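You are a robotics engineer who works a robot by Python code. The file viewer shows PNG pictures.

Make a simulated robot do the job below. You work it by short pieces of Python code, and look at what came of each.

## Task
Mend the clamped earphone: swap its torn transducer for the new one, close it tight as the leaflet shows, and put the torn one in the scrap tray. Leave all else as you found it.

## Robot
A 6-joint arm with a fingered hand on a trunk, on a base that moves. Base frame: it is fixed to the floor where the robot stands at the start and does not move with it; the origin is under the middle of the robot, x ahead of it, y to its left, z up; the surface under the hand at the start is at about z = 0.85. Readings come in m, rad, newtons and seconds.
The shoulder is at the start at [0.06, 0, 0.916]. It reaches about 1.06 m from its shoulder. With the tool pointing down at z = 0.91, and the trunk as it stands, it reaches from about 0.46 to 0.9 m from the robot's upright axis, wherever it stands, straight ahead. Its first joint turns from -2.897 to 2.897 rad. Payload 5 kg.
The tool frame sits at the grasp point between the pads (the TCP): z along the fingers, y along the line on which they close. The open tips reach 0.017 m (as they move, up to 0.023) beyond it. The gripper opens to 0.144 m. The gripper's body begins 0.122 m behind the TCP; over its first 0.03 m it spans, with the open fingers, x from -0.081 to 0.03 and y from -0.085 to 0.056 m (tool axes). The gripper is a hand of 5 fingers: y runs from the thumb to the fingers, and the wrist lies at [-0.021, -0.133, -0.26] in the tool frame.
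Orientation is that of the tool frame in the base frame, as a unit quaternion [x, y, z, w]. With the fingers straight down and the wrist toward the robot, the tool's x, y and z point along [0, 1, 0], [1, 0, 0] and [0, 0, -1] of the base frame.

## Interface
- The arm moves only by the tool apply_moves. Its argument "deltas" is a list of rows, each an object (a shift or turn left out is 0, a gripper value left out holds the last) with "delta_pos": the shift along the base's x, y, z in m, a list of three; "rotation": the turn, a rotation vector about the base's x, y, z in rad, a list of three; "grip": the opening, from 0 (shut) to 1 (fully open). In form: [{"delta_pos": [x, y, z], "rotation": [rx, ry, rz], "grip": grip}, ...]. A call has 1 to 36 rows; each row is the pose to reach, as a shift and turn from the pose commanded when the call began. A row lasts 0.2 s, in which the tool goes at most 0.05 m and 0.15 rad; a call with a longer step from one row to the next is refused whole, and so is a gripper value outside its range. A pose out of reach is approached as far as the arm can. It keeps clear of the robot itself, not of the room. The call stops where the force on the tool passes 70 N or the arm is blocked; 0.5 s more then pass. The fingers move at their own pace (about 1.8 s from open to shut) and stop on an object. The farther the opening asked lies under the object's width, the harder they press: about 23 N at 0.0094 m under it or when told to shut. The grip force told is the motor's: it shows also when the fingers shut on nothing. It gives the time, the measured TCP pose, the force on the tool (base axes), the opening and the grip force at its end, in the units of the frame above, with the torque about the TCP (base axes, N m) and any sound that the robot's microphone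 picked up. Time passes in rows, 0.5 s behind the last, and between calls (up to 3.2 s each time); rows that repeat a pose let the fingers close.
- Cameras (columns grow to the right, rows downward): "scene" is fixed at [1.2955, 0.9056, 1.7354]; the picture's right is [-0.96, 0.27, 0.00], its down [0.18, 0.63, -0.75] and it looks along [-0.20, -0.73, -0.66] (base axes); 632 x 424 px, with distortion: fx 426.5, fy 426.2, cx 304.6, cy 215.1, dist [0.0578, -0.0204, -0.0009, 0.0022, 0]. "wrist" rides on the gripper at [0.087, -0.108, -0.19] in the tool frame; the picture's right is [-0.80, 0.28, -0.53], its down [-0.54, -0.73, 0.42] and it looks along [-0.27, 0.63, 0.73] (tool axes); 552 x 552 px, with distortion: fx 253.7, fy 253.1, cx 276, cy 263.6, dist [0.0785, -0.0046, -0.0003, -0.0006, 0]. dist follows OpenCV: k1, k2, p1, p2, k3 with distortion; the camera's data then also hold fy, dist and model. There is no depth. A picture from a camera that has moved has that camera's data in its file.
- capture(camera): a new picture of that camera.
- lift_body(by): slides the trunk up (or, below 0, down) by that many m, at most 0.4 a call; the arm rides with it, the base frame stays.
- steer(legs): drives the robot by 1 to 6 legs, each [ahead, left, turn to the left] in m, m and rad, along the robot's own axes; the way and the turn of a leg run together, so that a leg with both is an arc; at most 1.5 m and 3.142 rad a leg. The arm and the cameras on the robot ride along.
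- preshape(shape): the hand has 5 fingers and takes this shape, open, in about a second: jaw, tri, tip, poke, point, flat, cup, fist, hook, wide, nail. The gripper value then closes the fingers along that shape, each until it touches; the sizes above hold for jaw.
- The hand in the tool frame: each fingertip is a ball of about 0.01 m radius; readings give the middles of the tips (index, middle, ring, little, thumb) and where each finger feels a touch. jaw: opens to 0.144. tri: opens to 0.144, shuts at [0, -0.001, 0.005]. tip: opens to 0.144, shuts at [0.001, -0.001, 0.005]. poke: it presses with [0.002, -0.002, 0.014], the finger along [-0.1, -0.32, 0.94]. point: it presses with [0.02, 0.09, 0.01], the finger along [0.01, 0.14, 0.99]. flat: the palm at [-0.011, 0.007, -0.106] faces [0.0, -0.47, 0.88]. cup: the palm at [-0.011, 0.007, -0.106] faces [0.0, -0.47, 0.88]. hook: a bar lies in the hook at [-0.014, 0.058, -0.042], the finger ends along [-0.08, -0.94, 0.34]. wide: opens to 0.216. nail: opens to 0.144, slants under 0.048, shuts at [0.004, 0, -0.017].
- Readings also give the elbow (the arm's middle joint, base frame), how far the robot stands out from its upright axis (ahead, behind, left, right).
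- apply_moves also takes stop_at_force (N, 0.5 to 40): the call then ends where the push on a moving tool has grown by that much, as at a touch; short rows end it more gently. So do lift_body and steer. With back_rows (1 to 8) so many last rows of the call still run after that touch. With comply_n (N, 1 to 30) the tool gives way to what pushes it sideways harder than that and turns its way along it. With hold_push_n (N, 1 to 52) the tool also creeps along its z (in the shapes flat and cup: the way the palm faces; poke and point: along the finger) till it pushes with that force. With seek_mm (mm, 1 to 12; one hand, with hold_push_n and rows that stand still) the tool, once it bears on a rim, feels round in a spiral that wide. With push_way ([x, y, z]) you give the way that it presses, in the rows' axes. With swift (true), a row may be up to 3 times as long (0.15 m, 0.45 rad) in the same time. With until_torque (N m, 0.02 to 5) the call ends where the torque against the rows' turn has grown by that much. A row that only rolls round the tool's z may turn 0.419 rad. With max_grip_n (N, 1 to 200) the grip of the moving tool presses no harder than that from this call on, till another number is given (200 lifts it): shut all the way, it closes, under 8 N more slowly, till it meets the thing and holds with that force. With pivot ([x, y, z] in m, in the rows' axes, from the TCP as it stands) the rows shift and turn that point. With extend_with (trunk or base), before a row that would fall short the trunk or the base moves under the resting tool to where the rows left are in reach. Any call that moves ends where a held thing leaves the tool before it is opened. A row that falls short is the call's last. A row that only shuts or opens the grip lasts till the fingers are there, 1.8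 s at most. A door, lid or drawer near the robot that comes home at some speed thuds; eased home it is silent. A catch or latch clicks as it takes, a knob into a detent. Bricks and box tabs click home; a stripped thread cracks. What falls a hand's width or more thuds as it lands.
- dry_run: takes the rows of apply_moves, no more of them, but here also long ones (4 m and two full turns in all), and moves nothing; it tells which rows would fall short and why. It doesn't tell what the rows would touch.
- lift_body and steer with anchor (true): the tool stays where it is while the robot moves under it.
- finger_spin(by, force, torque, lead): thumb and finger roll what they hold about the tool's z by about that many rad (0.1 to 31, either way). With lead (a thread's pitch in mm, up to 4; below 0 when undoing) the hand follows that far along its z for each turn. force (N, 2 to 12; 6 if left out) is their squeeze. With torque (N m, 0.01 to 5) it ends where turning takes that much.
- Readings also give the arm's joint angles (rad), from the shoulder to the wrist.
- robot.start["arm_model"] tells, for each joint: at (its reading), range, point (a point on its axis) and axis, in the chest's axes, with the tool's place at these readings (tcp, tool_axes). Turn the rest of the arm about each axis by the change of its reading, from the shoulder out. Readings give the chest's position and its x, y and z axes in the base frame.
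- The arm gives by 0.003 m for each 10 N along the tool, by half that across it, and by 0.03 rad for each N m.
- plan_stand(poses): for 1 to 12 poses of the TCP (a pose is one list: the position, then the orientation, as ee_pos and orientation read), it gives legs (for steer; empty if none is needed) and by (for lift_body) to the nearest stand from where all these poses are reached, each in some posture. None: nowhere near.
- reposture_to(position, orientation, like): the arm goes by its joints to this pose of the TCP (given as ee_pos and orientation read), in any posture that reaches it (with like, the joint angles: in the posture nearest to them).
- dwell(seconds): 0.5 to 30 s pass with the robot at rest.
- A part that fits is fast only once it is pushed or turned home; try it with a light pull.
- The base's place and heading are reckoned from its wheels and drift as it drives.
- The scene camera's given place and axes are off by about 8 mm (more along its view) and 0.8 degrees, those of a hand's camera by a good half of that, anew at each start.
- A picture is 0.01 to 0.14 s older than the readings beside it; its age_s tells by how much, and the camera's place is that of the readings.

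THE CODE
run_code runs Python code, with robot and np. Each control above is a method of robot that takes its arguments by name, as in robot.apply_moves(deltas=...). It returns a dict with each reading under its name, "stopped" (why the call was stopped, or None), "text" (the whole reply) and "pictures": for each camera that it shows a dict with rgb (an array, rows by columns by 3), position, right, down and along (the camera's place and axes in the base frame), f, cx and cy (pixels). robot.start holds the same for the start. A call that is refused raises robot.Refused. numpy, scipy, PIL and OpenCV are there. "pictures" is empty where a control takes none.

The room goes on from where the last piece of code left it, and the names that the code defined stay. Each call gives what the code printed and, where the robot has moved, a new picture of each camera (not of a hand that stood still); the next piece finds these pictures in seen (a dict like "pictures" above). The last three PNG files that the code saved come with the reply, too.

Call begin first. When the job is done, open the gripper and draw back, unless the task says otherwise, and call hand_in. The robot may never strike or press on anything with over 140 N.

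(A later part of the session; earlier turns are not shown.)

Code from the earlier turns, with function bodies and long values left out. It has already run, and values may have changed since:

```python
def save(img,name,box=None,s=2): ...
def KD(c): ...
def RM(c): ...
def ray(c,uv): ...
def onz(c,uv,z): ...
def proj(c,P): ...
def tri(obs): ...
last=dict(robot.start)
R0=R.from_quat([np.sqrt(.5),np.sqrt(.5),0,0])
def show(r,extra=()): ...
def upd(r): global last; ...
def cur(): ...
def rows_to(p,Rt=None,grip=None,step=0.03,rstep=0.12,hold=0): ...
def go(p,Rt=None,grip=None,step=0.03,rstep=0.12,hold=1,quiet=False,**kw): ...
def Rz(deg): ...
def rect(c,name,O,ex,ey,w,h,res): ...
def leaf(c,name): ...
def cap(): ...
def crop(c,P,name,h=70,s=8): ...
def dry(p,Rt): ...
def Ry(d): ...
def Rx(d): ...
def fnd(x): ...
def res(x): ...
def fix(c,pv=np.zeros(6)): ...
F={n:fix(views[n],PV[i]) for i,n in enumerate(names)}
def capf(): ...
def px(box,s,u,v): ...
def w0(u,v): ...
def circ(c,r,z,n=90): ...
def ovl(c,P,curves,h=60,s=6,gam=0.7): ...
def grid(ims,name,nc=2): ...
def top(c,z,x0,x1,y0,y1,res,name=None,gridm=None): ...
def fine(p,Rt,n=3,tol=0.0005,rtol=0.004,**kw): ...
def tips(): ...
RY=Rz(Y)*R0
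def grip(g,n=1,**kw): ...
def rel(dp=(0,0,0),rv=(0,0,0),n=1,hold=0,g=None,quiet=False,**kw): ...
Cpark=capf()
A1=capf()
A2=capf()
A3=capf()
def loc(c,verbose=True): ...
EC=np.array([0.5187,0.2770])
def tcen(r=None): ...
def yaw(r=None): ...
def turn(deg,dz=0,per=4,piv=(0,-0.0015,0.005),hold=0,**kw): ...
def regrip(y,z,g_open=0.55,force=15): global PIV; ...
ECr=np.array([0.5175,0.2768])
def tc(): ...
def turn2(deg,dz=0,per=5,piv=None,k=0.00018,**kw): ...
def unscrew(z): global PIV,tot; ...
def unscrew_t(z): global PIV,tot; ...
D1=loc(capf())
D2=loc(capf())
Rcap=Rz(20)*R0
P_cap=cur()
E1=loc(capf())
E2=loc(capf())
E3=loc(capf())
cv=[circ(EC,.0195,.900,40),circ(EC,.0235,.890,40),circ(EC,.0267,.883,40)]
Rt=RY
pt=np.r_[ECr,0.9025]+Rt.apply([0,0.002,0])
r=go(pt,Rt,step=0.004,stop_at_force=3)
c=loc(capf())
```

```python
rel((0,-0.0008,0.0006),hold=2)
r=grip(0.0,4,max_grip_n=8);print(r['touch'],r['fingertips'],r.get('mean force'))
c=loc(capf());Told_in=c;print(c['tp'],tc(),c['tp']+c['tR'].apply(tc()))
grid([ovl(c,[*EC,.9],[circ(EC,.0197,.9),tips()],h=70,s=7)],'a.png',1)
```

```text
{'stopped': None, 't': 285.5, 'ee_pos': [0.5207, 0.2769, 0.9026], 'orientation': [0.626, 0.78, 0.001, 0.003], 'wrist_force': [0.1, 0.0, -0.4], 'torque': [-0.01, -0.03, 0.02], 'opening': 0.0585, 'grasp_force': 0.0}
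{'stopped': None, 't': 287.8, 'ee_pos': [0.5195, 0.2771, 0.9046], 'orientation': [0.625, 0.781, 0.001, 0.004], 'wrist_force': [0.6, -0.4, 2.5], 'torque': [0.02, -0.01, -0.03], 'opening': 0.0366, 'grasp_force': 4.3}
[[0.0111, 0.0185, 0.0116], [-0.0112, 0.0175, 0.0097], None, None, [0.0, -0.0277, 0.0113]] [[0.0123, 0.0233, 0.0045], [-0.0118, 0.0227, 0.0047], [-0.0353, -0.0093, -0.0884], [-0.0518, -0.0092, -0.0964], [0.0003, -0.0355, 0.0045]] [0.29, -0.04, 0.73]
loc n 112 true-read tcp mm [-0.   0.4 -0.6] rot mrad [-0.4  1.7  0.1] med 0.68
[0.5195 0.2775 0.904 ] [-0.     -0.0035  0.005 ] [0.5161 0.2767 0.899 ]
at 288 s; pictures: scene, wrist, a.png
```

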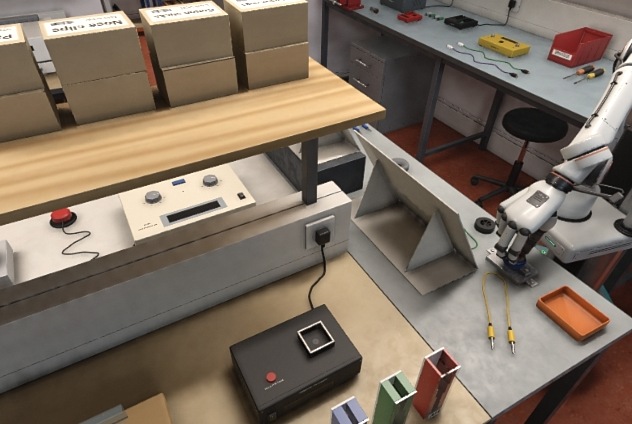

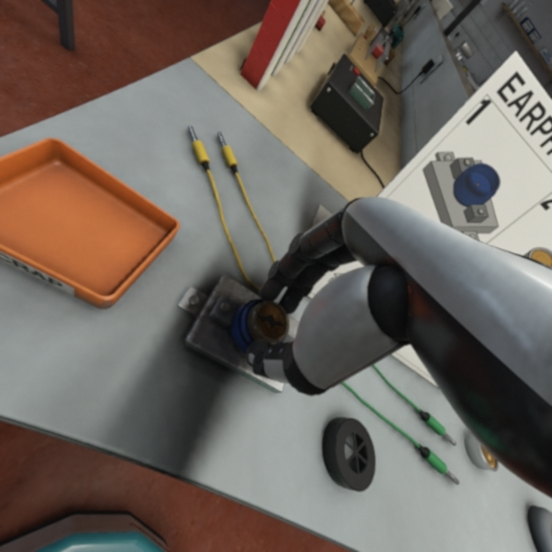

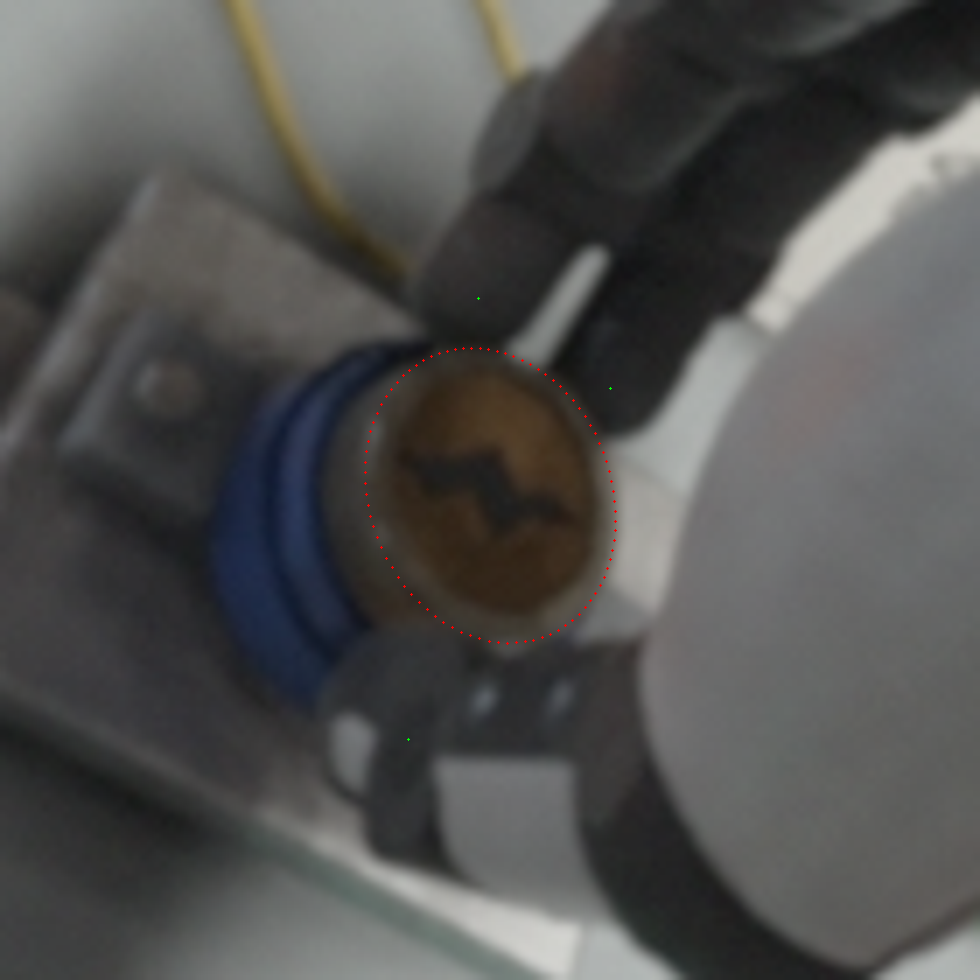

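```python
r=grip(0.0,6,max_grip_n=8);print(r['touch'],r['fingertips'],r.get('mean force'))
c=loc(capf());Told_in=c;print(c['tp'],tc(),c['tp']+c['tR'].apply(tc()))
grid([ovl(c,[*EC,.9],[circ(EC,.0197,.9),tips()],h=70,s=7)],'a.png',1)
```

```text
{'stopped': None, 't': 289.2, 'ee_pos': [0.5195, 0.2771, 0.905], 'orientation': [0.625, 0.781, 0.001, 0.004], 'wrist_force': [0.2, -0.4, 3.5], 'torque': [-0.01, 0.04, -0.01], 'opening': 0.0356, 'grasp_force': 5.3}
[[0.0114, 0.0184, 0.0122], [-0.0106, 0.0178, 0.0124], None, None, [0.0011, -0.028, 0.0115]] [[0.0117, 0.0247, 0.0056], [-0.0118, 0.0227, 0.0047], [-0.035, -0.009, -0.0882], [-0.0518, -0.0092, -0.0964], [0.001, -0.0338, 0.0045]] [0.11, -0.28, 3.53]
loc n 113 true-read tcp mm [-0.1  0.3 -0.5] rot mrad [-0.9  1.5 -0.1] med 0.72
[0.5194 0.2774 0.9045] [ 0.0006 -0.0036  0.005 ] [0.5157 0.2772 0.8995]
at 289 s; pictures: scene, wrist, a.png
```

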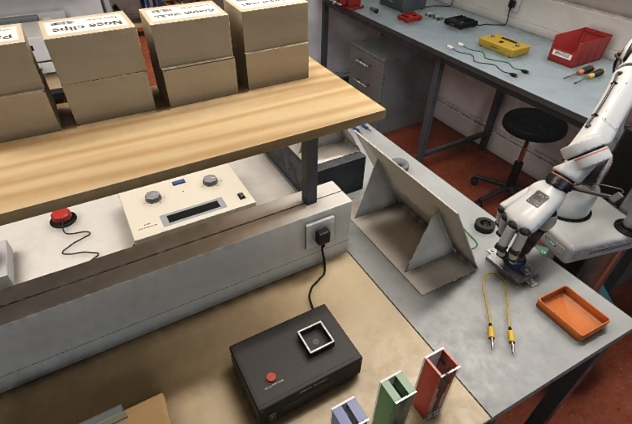

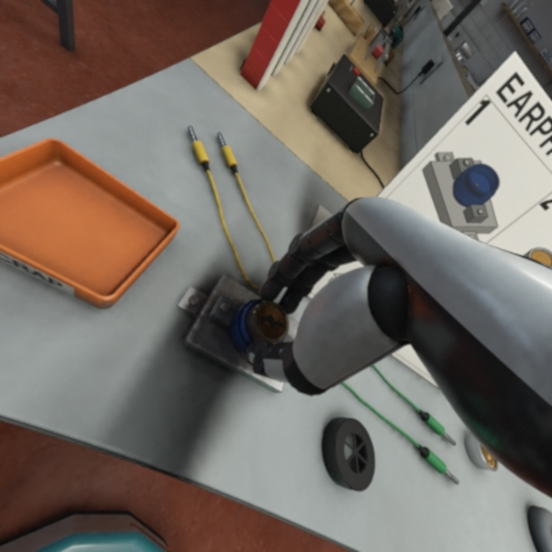

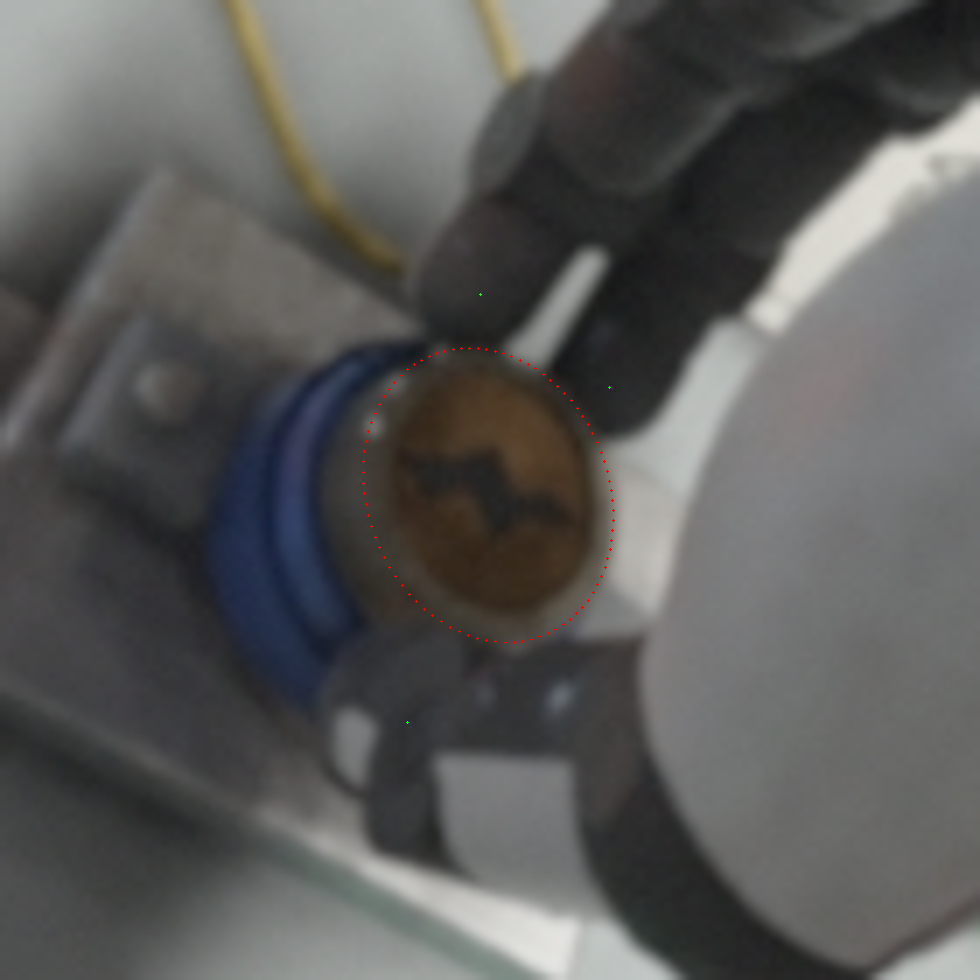

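```python
r=rel((0,0,0.001),hold=5,g=0.0,max_grip_n=10);print(r['touch'],r['fingertips'],r.get('mean force'))
c=loc(capf());Told_in=c;print(c['tp'])
grid([ovl(c,[*EC,.9],[circ(EC,.0197,.9),tips()],h=70,s=7)],'a.png',1)
```

```text
{'stopped': None, 't': 290.5, 'ee_pos': [0.5205, 0.2767, 0.9051], 'orientation': [0.625, 0.781, 0.001, 0.004], 'wrist_force': [0.7, -0.9, 3.6], 'torque': [0.0, 0.01, -0.01], 'opening': 0.0343, 'grasp_force': 5.0}
[[0.0109, 0.0165, 0.0097], [-0.0088, 0.0184, 0.0138], None, None, [0.0003, -0.0269, 0.0113]] [[0.0135, 0.0235, 0.0053], [-0.0122, 0.0233, 0.0057], [-0.0343, -0.0083, -0.0875], [-0.0513, -0.0103, -0.0952], [-0.0001, -0.033, 0.0041]] [1.16, -0.66, 3.11]
loc n 134 true-read tcp mm [-0.  -0.1 -0.7] rot mrad [-0.6  1.4 -1.2] med 0.67
[0.5205 0.2766 0.9044]
at 291 s; pictures: scene, wrist, a.png
```

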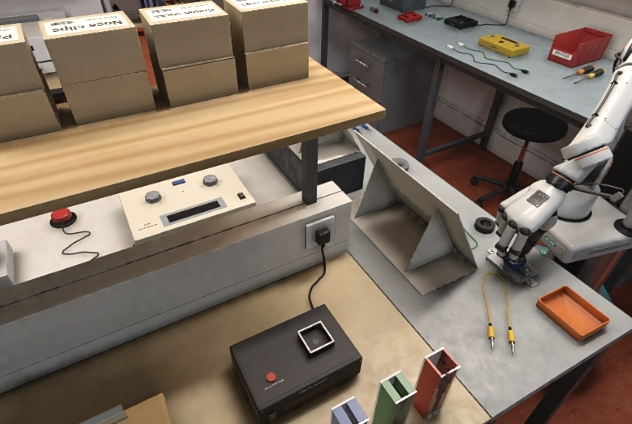

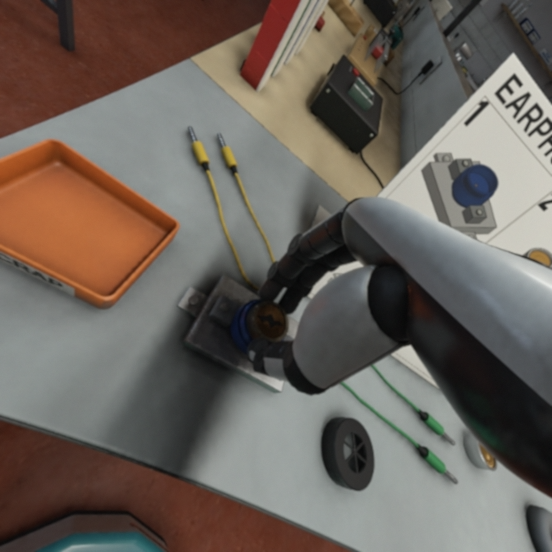

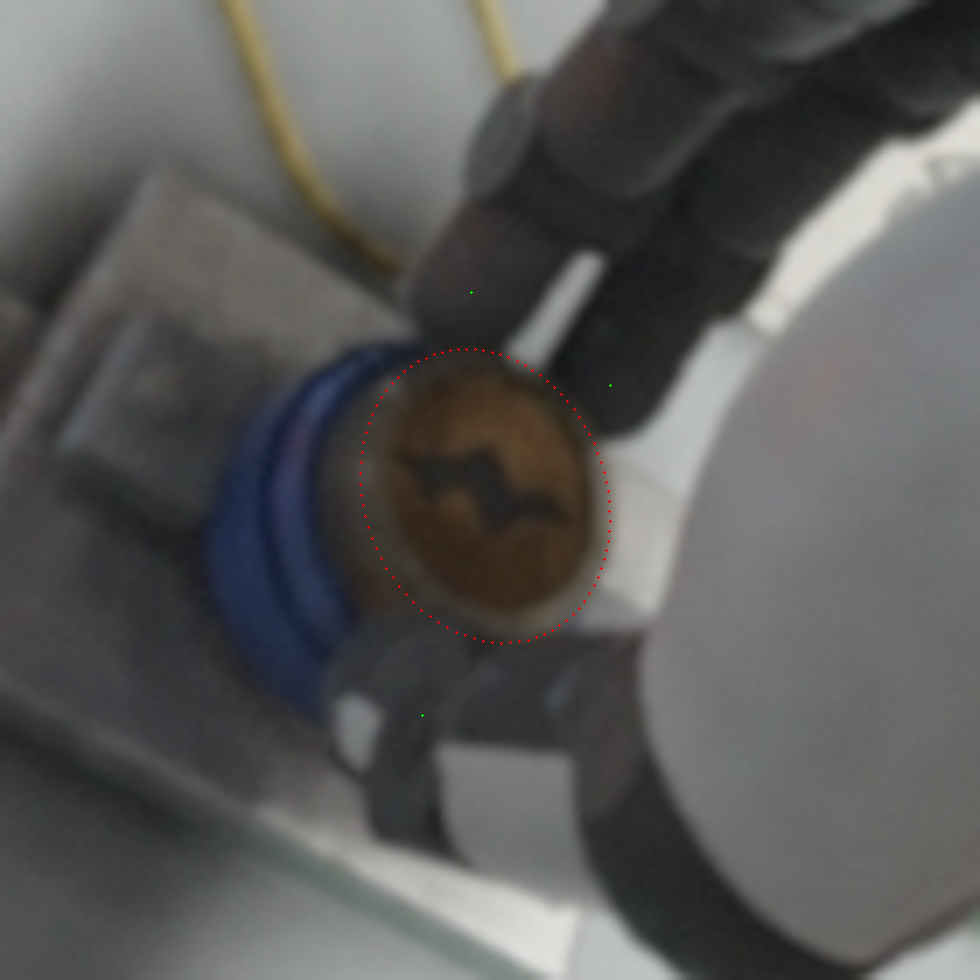

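```python
r=rel((0,0,0.001),hold=5,g=0.0,max_grip_n=10);print(r['touch'],r['fingertips'],r.get('mean force'))
c=loc(capf());Told_in=c;print(c['tp'])
grid([ovl(c,[*EC,.9],[circ(EC,.0197,.9),tips()],h=70,s=7)],'a.png',1)
```

```text
{'stopped': None, 't': 291.9, 'ee_pos': [0.5202, 0.2783, 0.9071], 'orientation': [0.625, 0.781, 0.002, 0.005], 'wrist_force': [2.6, -0.2, 3.6], 'torque': [-0.02, -0.09, -0.03], 'opening': 0.0303, 'grasp_force': 9.9}
[[0.0083, 0.0146, 0.006], [-0.0081, 0.0177, 0.0152], None, None, [-0.0006, -0.0233, 0.0049]] [[0.0124, 0.0216, 0.0058], [-0.013, 0.0223, 0.0068], [-0.0351, -0.0071, -0.0921], [-0.0521, -0.0076, -0.099], [-0.0002, -0.0302, 0.0049]] [1.88, -0.33, 2.58]
loc n 129 true-read tcp mm [ 0.2  0.8 -0.8] rot mrad [-0.9  1.1  1.5] med 0.71
[0.5204 0.2791 0.9063]
at 292 s; pictures: scene, wrist, a.png
```

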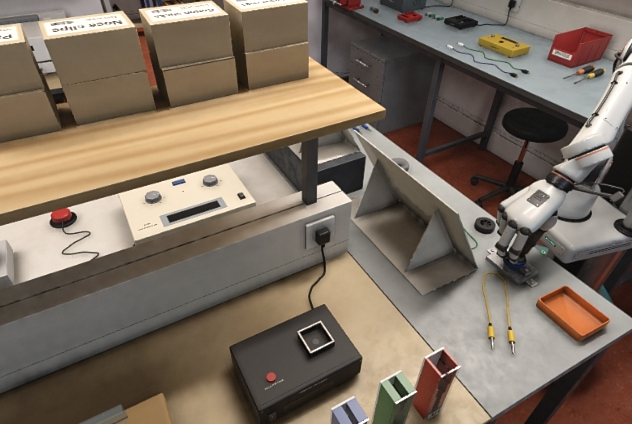

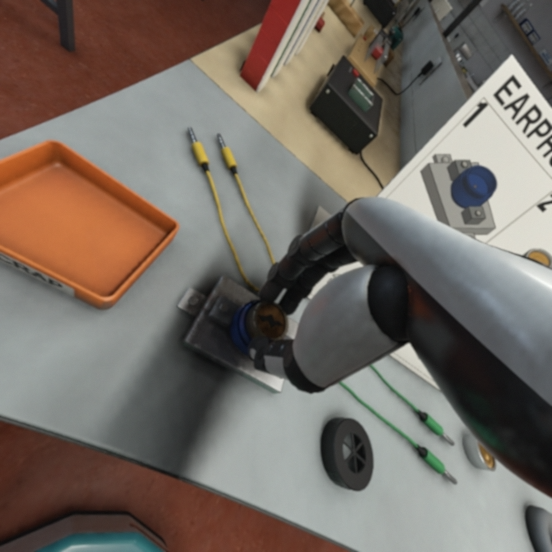

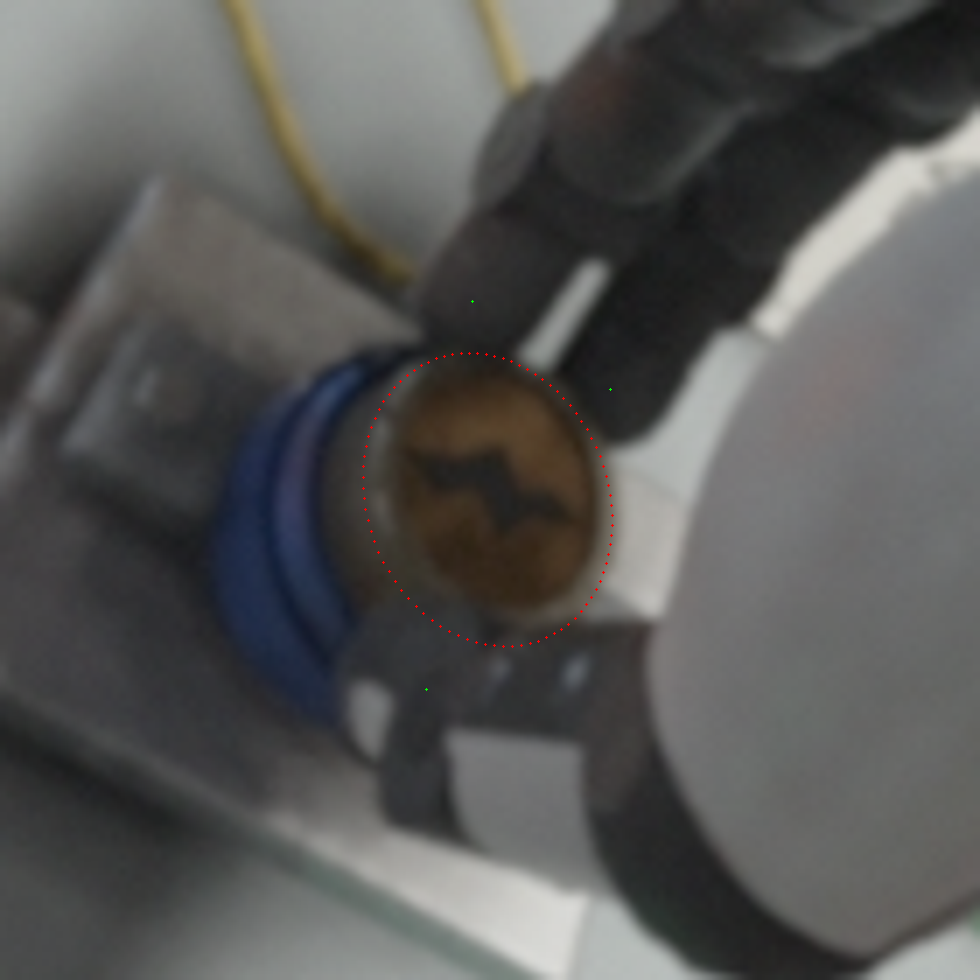

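```python
r=rel((0.0003,0,0.002),n=2,hold=3);print(r['touch'],r.get('mean force'))
r=rel((0,0,0.004),n=4,hold=2,stop_at_force=6);print(r['touch'],r.get('mean force'))
c=loc(capf());print(c['tp'])
grid([ovl(c,[*EC,.9],[circ(EC,.0197,.9),tips()],h=70,s=7)],'a.png',1)
```

```text
{'stopped': None, 't': 292.9, 'ee_pos': [0.5212, 0.2773, 0.9079], 'orientation': [0.625, 0.78, 0.001, 0.003], 'wrist_force': [0.8, 0.2, -1.9], 'torque': [0.01, 0.0, 0.0], 'opening': 0.0303, 'grasp_force': 9.8}
[[0.0092, 0.0153, 0.0056], [-0.0058, 0.0183, 0.0145], None, None, [0.0006, -0.0228, 0.0039]] [1.39, 0.28, -1.72]
{'stopped': None, 't': 294.3, 'ee_pos': [0.5204, 0.2778, 0.9104], 'orientation': [0.626, 0.78, 0.001, 0.004], 'wrist_force': [-0.5, -0.3, -1.6], 'torque': [-0.02, 0.0, 0.01], 'opening': 0.0303, 'grasp_force': 10.4}
[[0.0086, 0.0148, 0.0063], [-0.009, 0.0152, 0.0052], None, None, [-0.0002, -0.0224, 0.0039]] [0.17, 0.25, -0.62]
loc n 134 true-read tcp mm [-0.5  1.1 -0.1] rot mrad [-1.1  2.1  0.3] med 0.58
[0.5199 0.2789 0.9103]
at 294 s; pictures: scene, wrist, a.png
```

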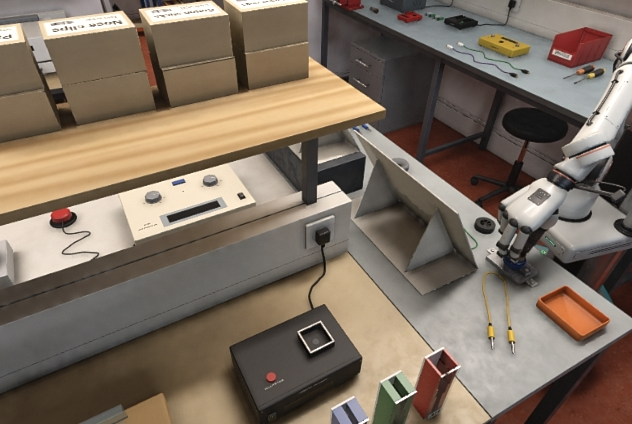

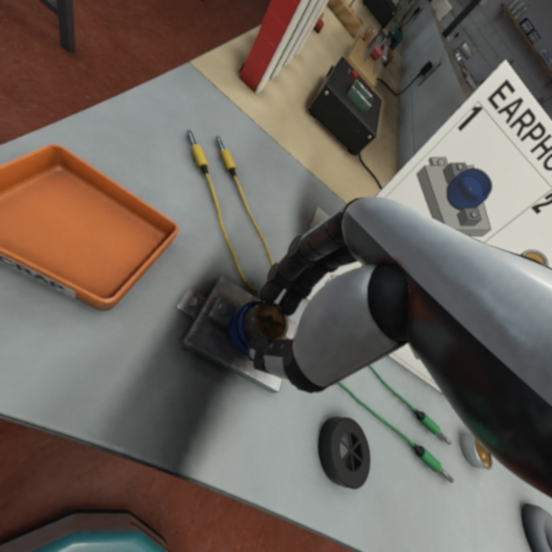

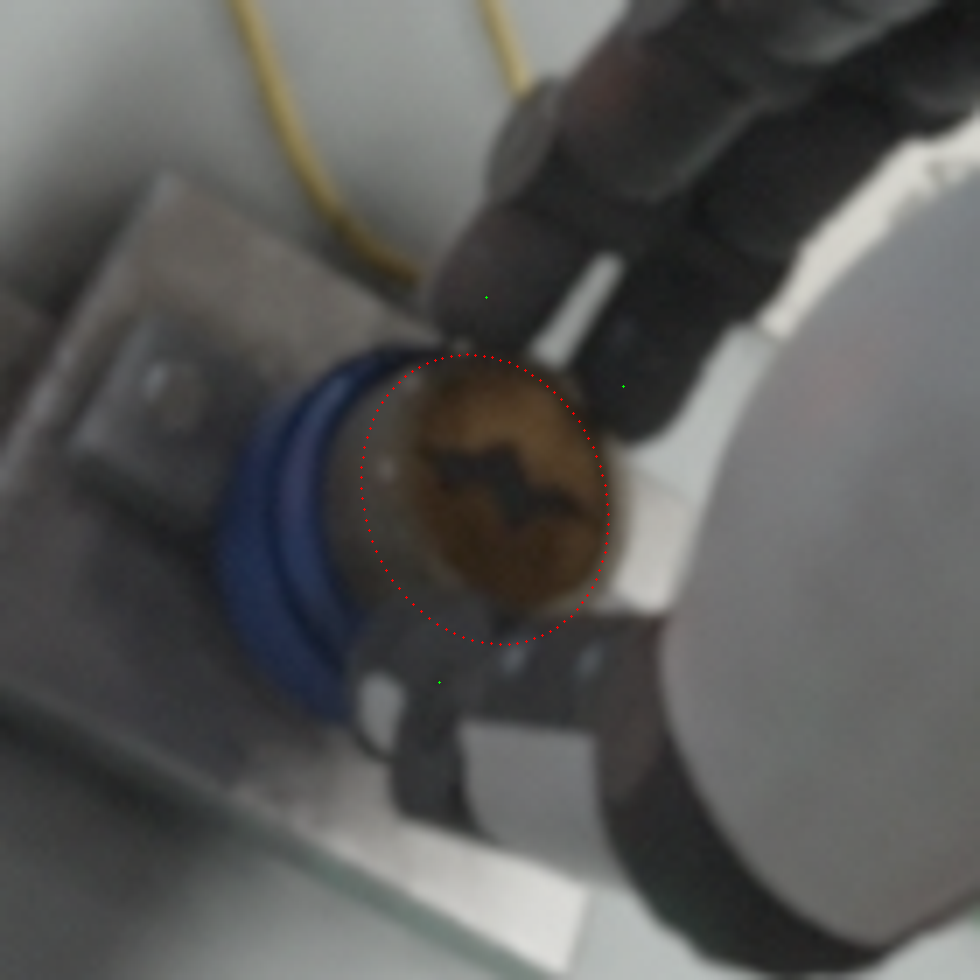

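```python
Pold=cur()
r=rel((0,0,0.015),n=10,hold=1,stop_at_force=6);print(r['touch'])
if not r['stopped']:
    r=rel((0,0,0.03),n=4,hold=2);print(r['touch'])
c=loc(capf());Told_air=c
grid([top(F['V1'],.873,.4,.6,.35,.57,.0004,gridm=.02),top(F['V4'],.873,.4,.6,.35,.57,.0004,gridm=.02)],'a.png')
```

```text
{'stopped': None, 't': 296.9, 'ee_pos': [0.5204, 0.279, 0.9253], 'orientation': [0.626, 0.78, 0.0, 0.004], 'wrist_force': [-0.7, -0.9, -0.9], 'torque': [0.02, 0.01, 0.02], 'opening': 0.0293, 'grasp_force': 10.0}
[[0.0075, 0.0141, 0.0057], [-0.01, 0.0139, 0.005], None, None, [-0.0017, -0.0235, 0.0046]]
{'stopped': None, 't': 298.2, 'ee_pos': [0.519, 0.2766, 0.9565], 'orientation': [0.626, 0.78, 0.001, 0.003], 'wrist_force': [-0.5, 0.0, -0.6], 'torque': [-0.01, 0.0, 0.0], 'opening': 0.0293, 'grasp_force': 10.2}
[[0.0078, 0.014, 0.0045], [-0.01, 0.014, 0.0049], None, None, [-0.0009, -0.0227, 0.0044]]
loc n 195 true-read tcp mm [ 0.1  0.4 -0.6] rot mrad [ 0.  -0.1 -1.5] med 0.38
at 298 s; pictures: scene, wrist, a.png
```

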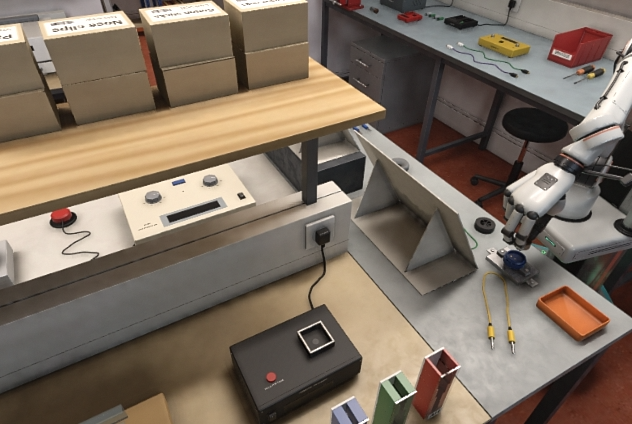

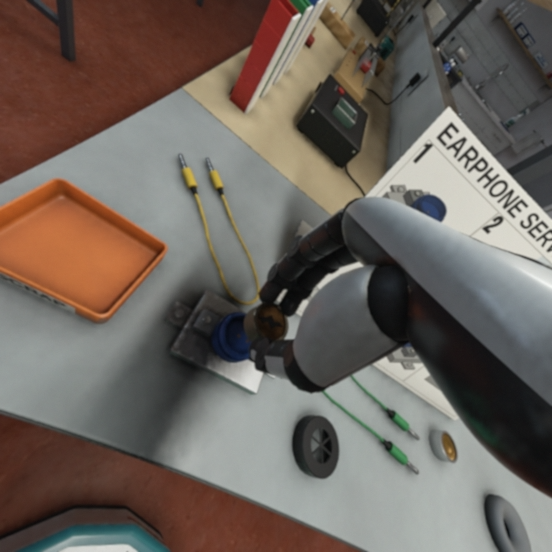

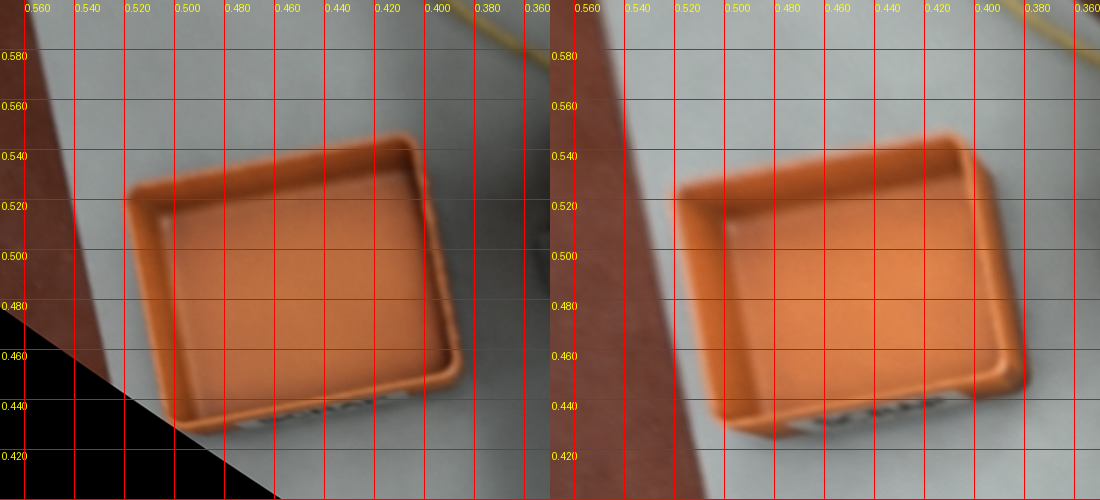

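```python
Rt=Rz(65)*R0;pt=np.array([0.488,0.456,0.95])
print(robot.dry_run(deltas=rows_to(pt,Rt))['text'].split('\n')[0])
go(pt,Rt,step=0.02,rstep=0.1,hold=2)
r=go([0.488,0.456,0.895],Rt,step=0.008,stop_at_force=3)
if not r['stopped']:
    r=rel((0,0,-0.028),n=18,stop_at_force=2.5);print(r['touch'])
c=capf();grid([ovl(c,[.487,.453,.87],[],h=110,s=5)],'a.png',1)
```

```text
every row is in reach
{'stopped': None, 't': 301.1, 'ee_pos': [0.4903, 0.4571, 0.9491], 'orientation': [0.212, 0.977, 0.001, 0.0], 'wrist_force': [0.4, 0.1, -0.4], 'torque': [0.01, 0.01, 0.01], 'opening': 0.0308, 'grasp_force': 10.2}
{'stopped': None, 't': 303.8, 'ee_pos': [0.486, 0.4552, 0.8951], 'orientation': [0.217, 0.976, -0.001, -0.001], 'wrist_force': [0.2, 0.3, 0.0], 'torque': [0.02, 0.04, 0.02], 'opening': 0.0308, 'grasp_force': 10.1}
{'stopped': "stopped in row 15: the force on the tool changed by as much as was asked; the commanded pose now lies on the row's line, as far along as the tool got", 't': 307.3, 'ee_pos': [0.4869, 0.4528, 0.8773], 'orientation': [0.218, 0.976, -0.001, -0.001], 'wrist_force': [-1.3, -0.3, 0.7], 'torque': [0.02, -0.01, 0.0], 'opening': 0.031, 'grasp_force': 10.1}
[[0.0079, 0.0142, 0.0052], [-0.0101, 0.0137, 0.0051], None, None, [0.0001, -0.0233, 0.0039]]
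at 307 s; pictures: scene, wrist, a.png
```

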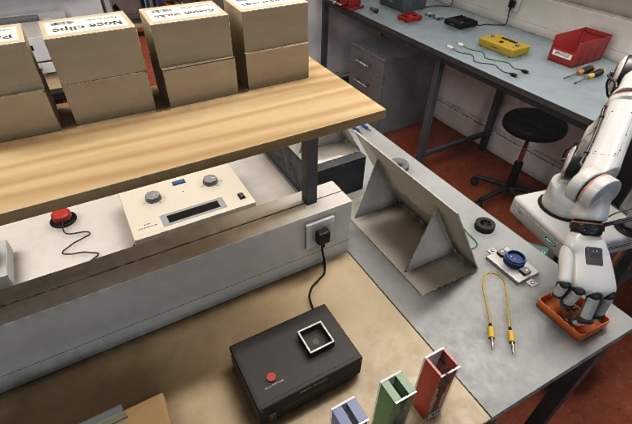

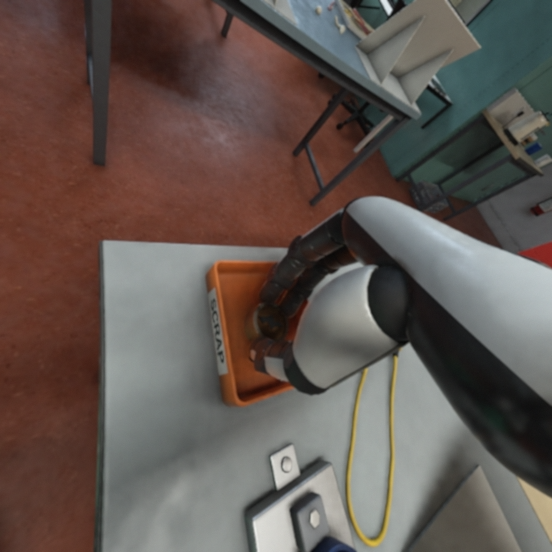

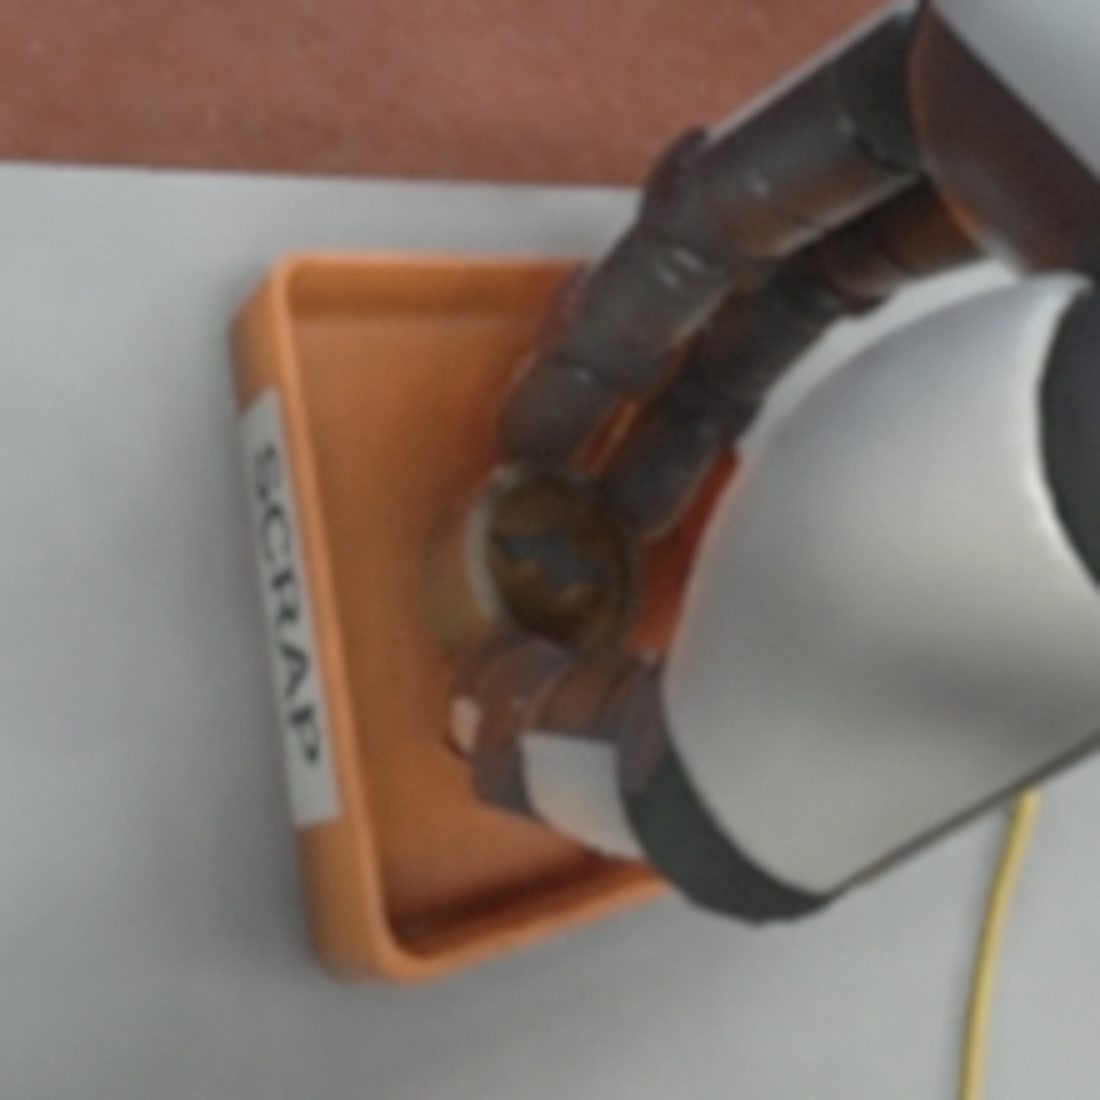

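```python
r=grip(0.32,3);print(r.get('touch'))
r=rel((0,0,0.07),n=7,hold=1)
go([0.50,0.36,0.97],Rz(35)*R0,hold=2,quiet=True);G0=loc(capf())
go([0.48,0.21,0.96],Rz(10)*R0,hold=3);G1=loc(capf())
go([0.52,0.27,0.97],Rz(5)*Ry(-22)*R0,grip=0.2,hold=3);G2=loc(capf())
go([0.50,0.25,0.95],Rz(12)*R0,grip=0.42,hold=3);G3=loc(capf())
cv=[circ(EC,.0205,.892,40),circ(EC,.0235,.892,40),circ(EC,.0205,.882,40)]
grid([ovl(c,[*EC,.89],cv,h=45,s=8) for c in (G0,G1,G2,G3)],'a.png')
```

```text
{'stopped': None, 't': 309.1, 'ee_pos': [0.4864, 0.453, 0.8773], 'orientation': [0.218, 0.976, -0.001, -0.001], 'wrist_force': [0.3, 0.5, 0.4], 'torque': [-0.04, 0.03, -0.02], 'opening': 0.0493, 'grasp_force': 0.1}
None
{'stopped': None, 't': 310.9, 'ee_pos': [0.4866, 0.4552, 0.947], 'orientation': [0.218, 0.976, -0.001, -0.001], 'wrist_force': [0.4, -0.1, -0.9], 'torque': [-0.01, -0.01, -0.02], 'opening': 0.0488, 'grasp_force': 0.2}
loc n 99 true-read tcp mm [ 0.  -0.6  0.2] rot mrad [ 1.9 -0.8 -1.3] med 0.69
{'stopped': None, 't': 314.3, 'ee_pos': [0.482, 0.2099, 0.9633], 'orientation': [0.643, 0.766, 0.001, 0.0], 'wrist_force': [0.2, 0.2, 0.3], 'torque': [0.01, 0.01, 0.0], 'opening': 0.0488, 'grasp_force': 0.1}
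loc n 273 true-read tcp mm [-0.1 -0.3 -0.5] rot mrad [-0.  -1.5 -0.2] med 0.31
{'stopped': None, 't': 316.0, 'ee_pos': [0.5182, 0.2692, 0.9688], 'orientation': [0.663, 0.724, 0.138, 0.131], 'wrist_force': [0.1, -0.6, -0.3], 'torque': [-0.02, 0.01, -0.01], 'opening': 0.0278, 'grasp_force': 0.1}
loc n 73 true-read tcp mm [-0.1  0.8 -0.7] rot mrad [0.1 1.2 0.3] med 0.66
{'stopped': None, 't': 317.4, 'ee_pos': [0.5009, 0.2496, 0.949], 'orientation': [0.629, 0.777, -0.001, -0.002], 'wrist_force': [0.5, -0.1, -0.3], 'torque': [0.0, 0.01, 0.0], 'opening': 0.0577, 'grasp_force': 0.1}
loc n 211 true-read tcp mm [ 0.  -0.  -0.7] rot mrad [0.4 1.1 0.1] med 0.36
at 317 s; pictures: scene, wrist, a.png
```

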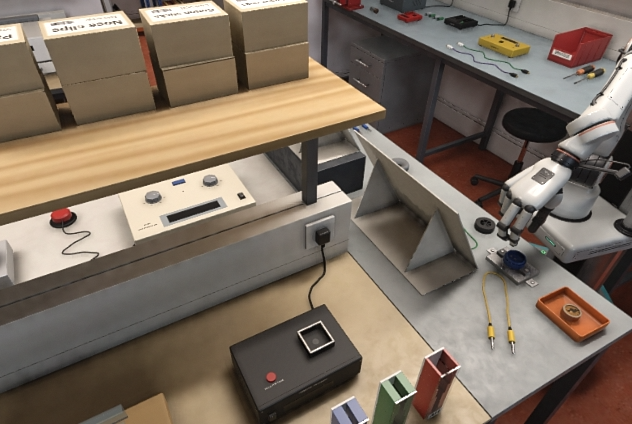

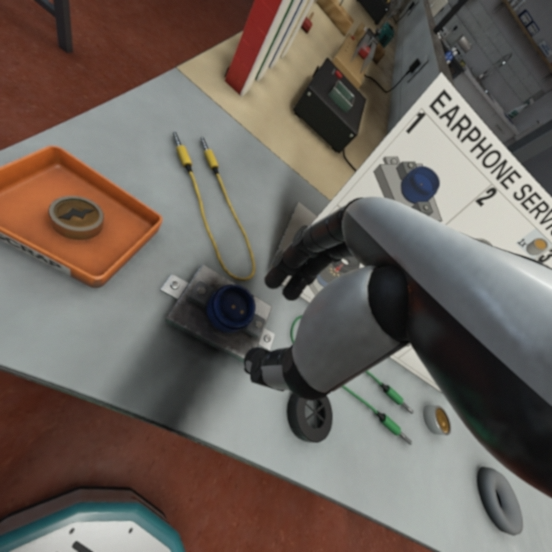

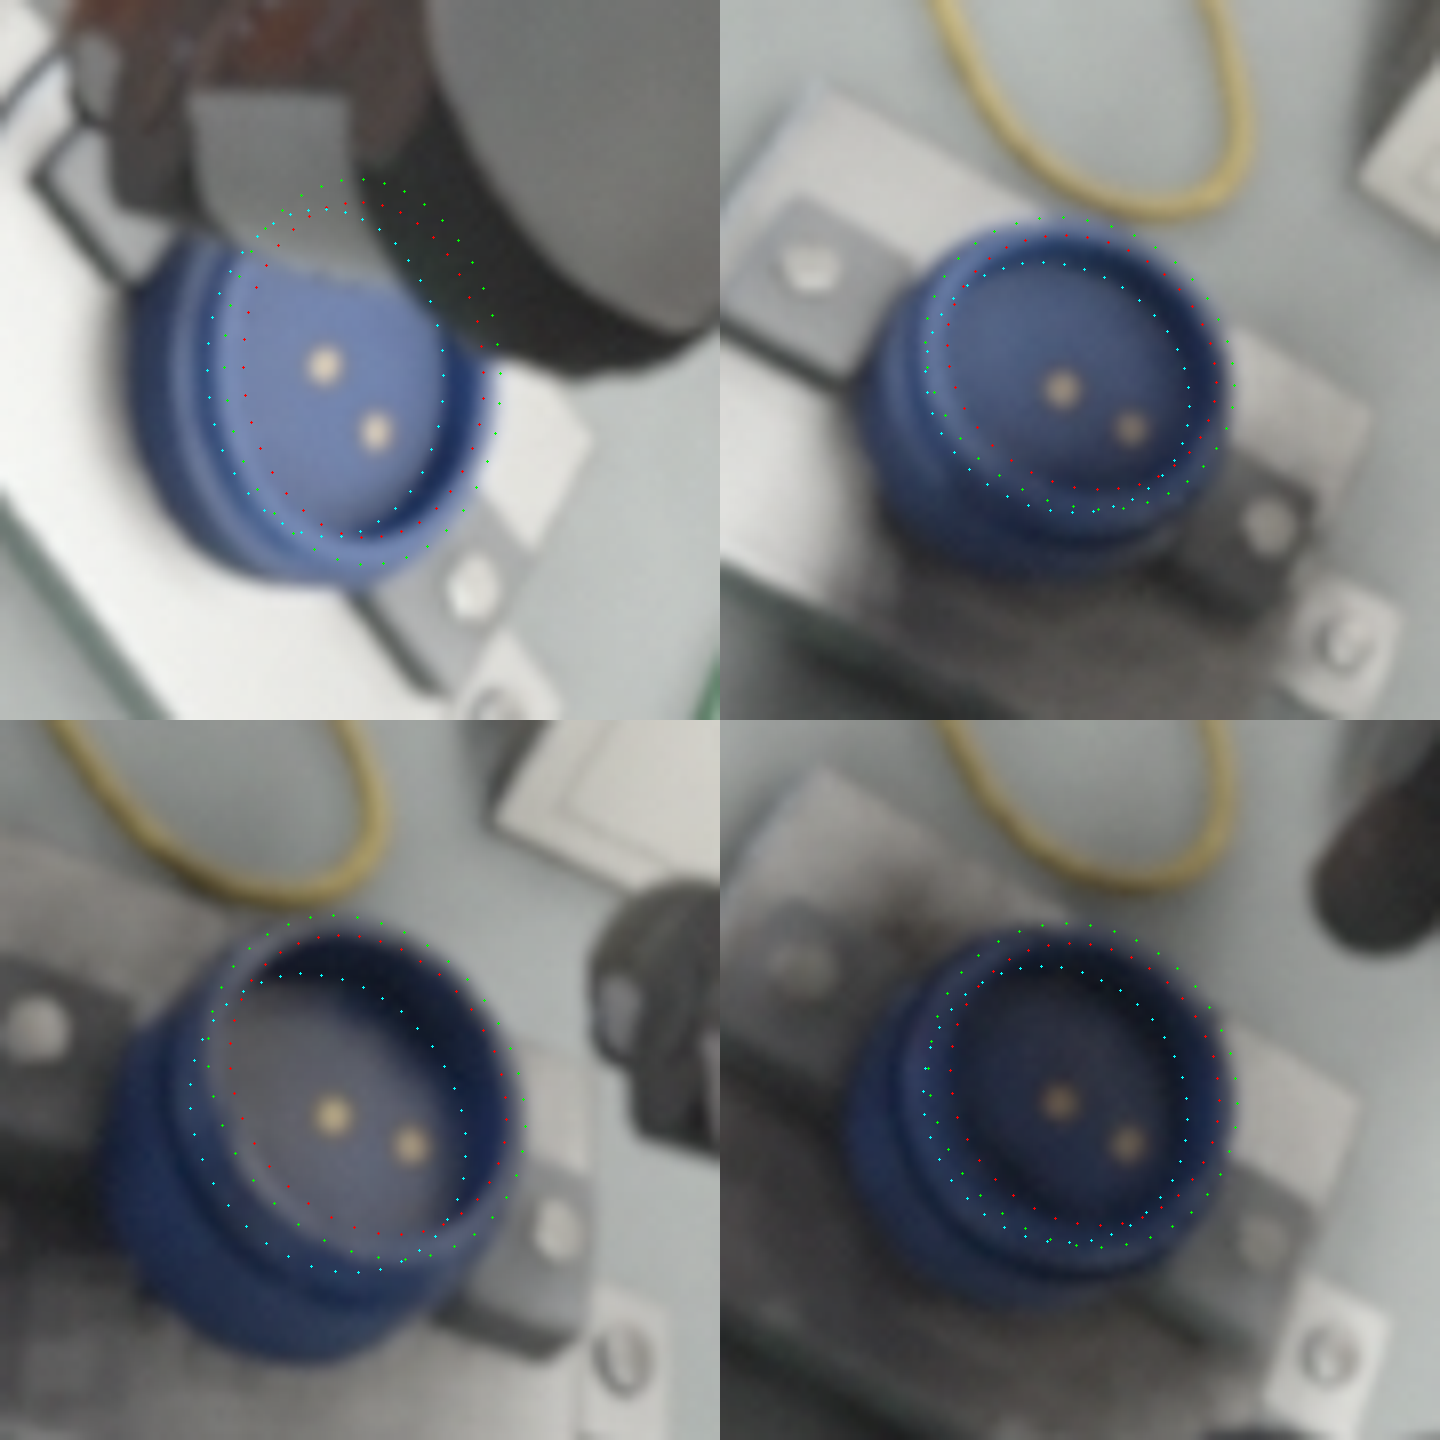

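```python
go([0.54,0.05,0.98],RY,hold=0,quiet=True)
go([0.60,-0.13,0.94],RY,grip=0.38,hold=3);H1=loc(capf())
NT=np.array([0.634,-0.108])
ims=[top(c,.868,NT[0]-.035,NT[0]+.035,NT[1]-.035,NT[1]+.035,.00014,gridm=.01) for c in (loc(A1),loc(A2),loc(A3),H1,loc(Cpark),F['W2'])]
grid(ims,'a.png',3)
```

```text
{'stopped': None, 't': 322.0, 'ee_pos': [0.6028, -0.1312, 0.9411], 'orientation': [0.624, 0.782, 0.001, 0.001], 'wrist_force': [-0.4, 0.6, -0.4], 'torque': [0.0, 0.01, 0.01], 'opening': 0.0562, 'grasp_force': 0.0}
loc n 113 true-read tcp mm [-0.6  1.  -0.1] rot mrad [0.8 1.  0.4] med 0.64
loc n 37 true-read tcp mm [-1.7  0.7 -0.4] rot mrad [-0.2  0.5  0.3] med 0.58
loc n 74 true-read tcp mm [-0.3  0.2  0.8] rot mrad [-0.2  0.9 -0.2] med 0.3
loc n 130 true-read tcp mm [-1.2 -0.4 -0.9] rot mrad [-1.4  0.4  0.3] med 0.55
loc n 13 true-read tcp mm [-2.4  0.8 -0.8] rot mrad [ 0.1  1.8 -0.3] med 0.3
at 322 s; pictures: scene, wrist, a.png
```

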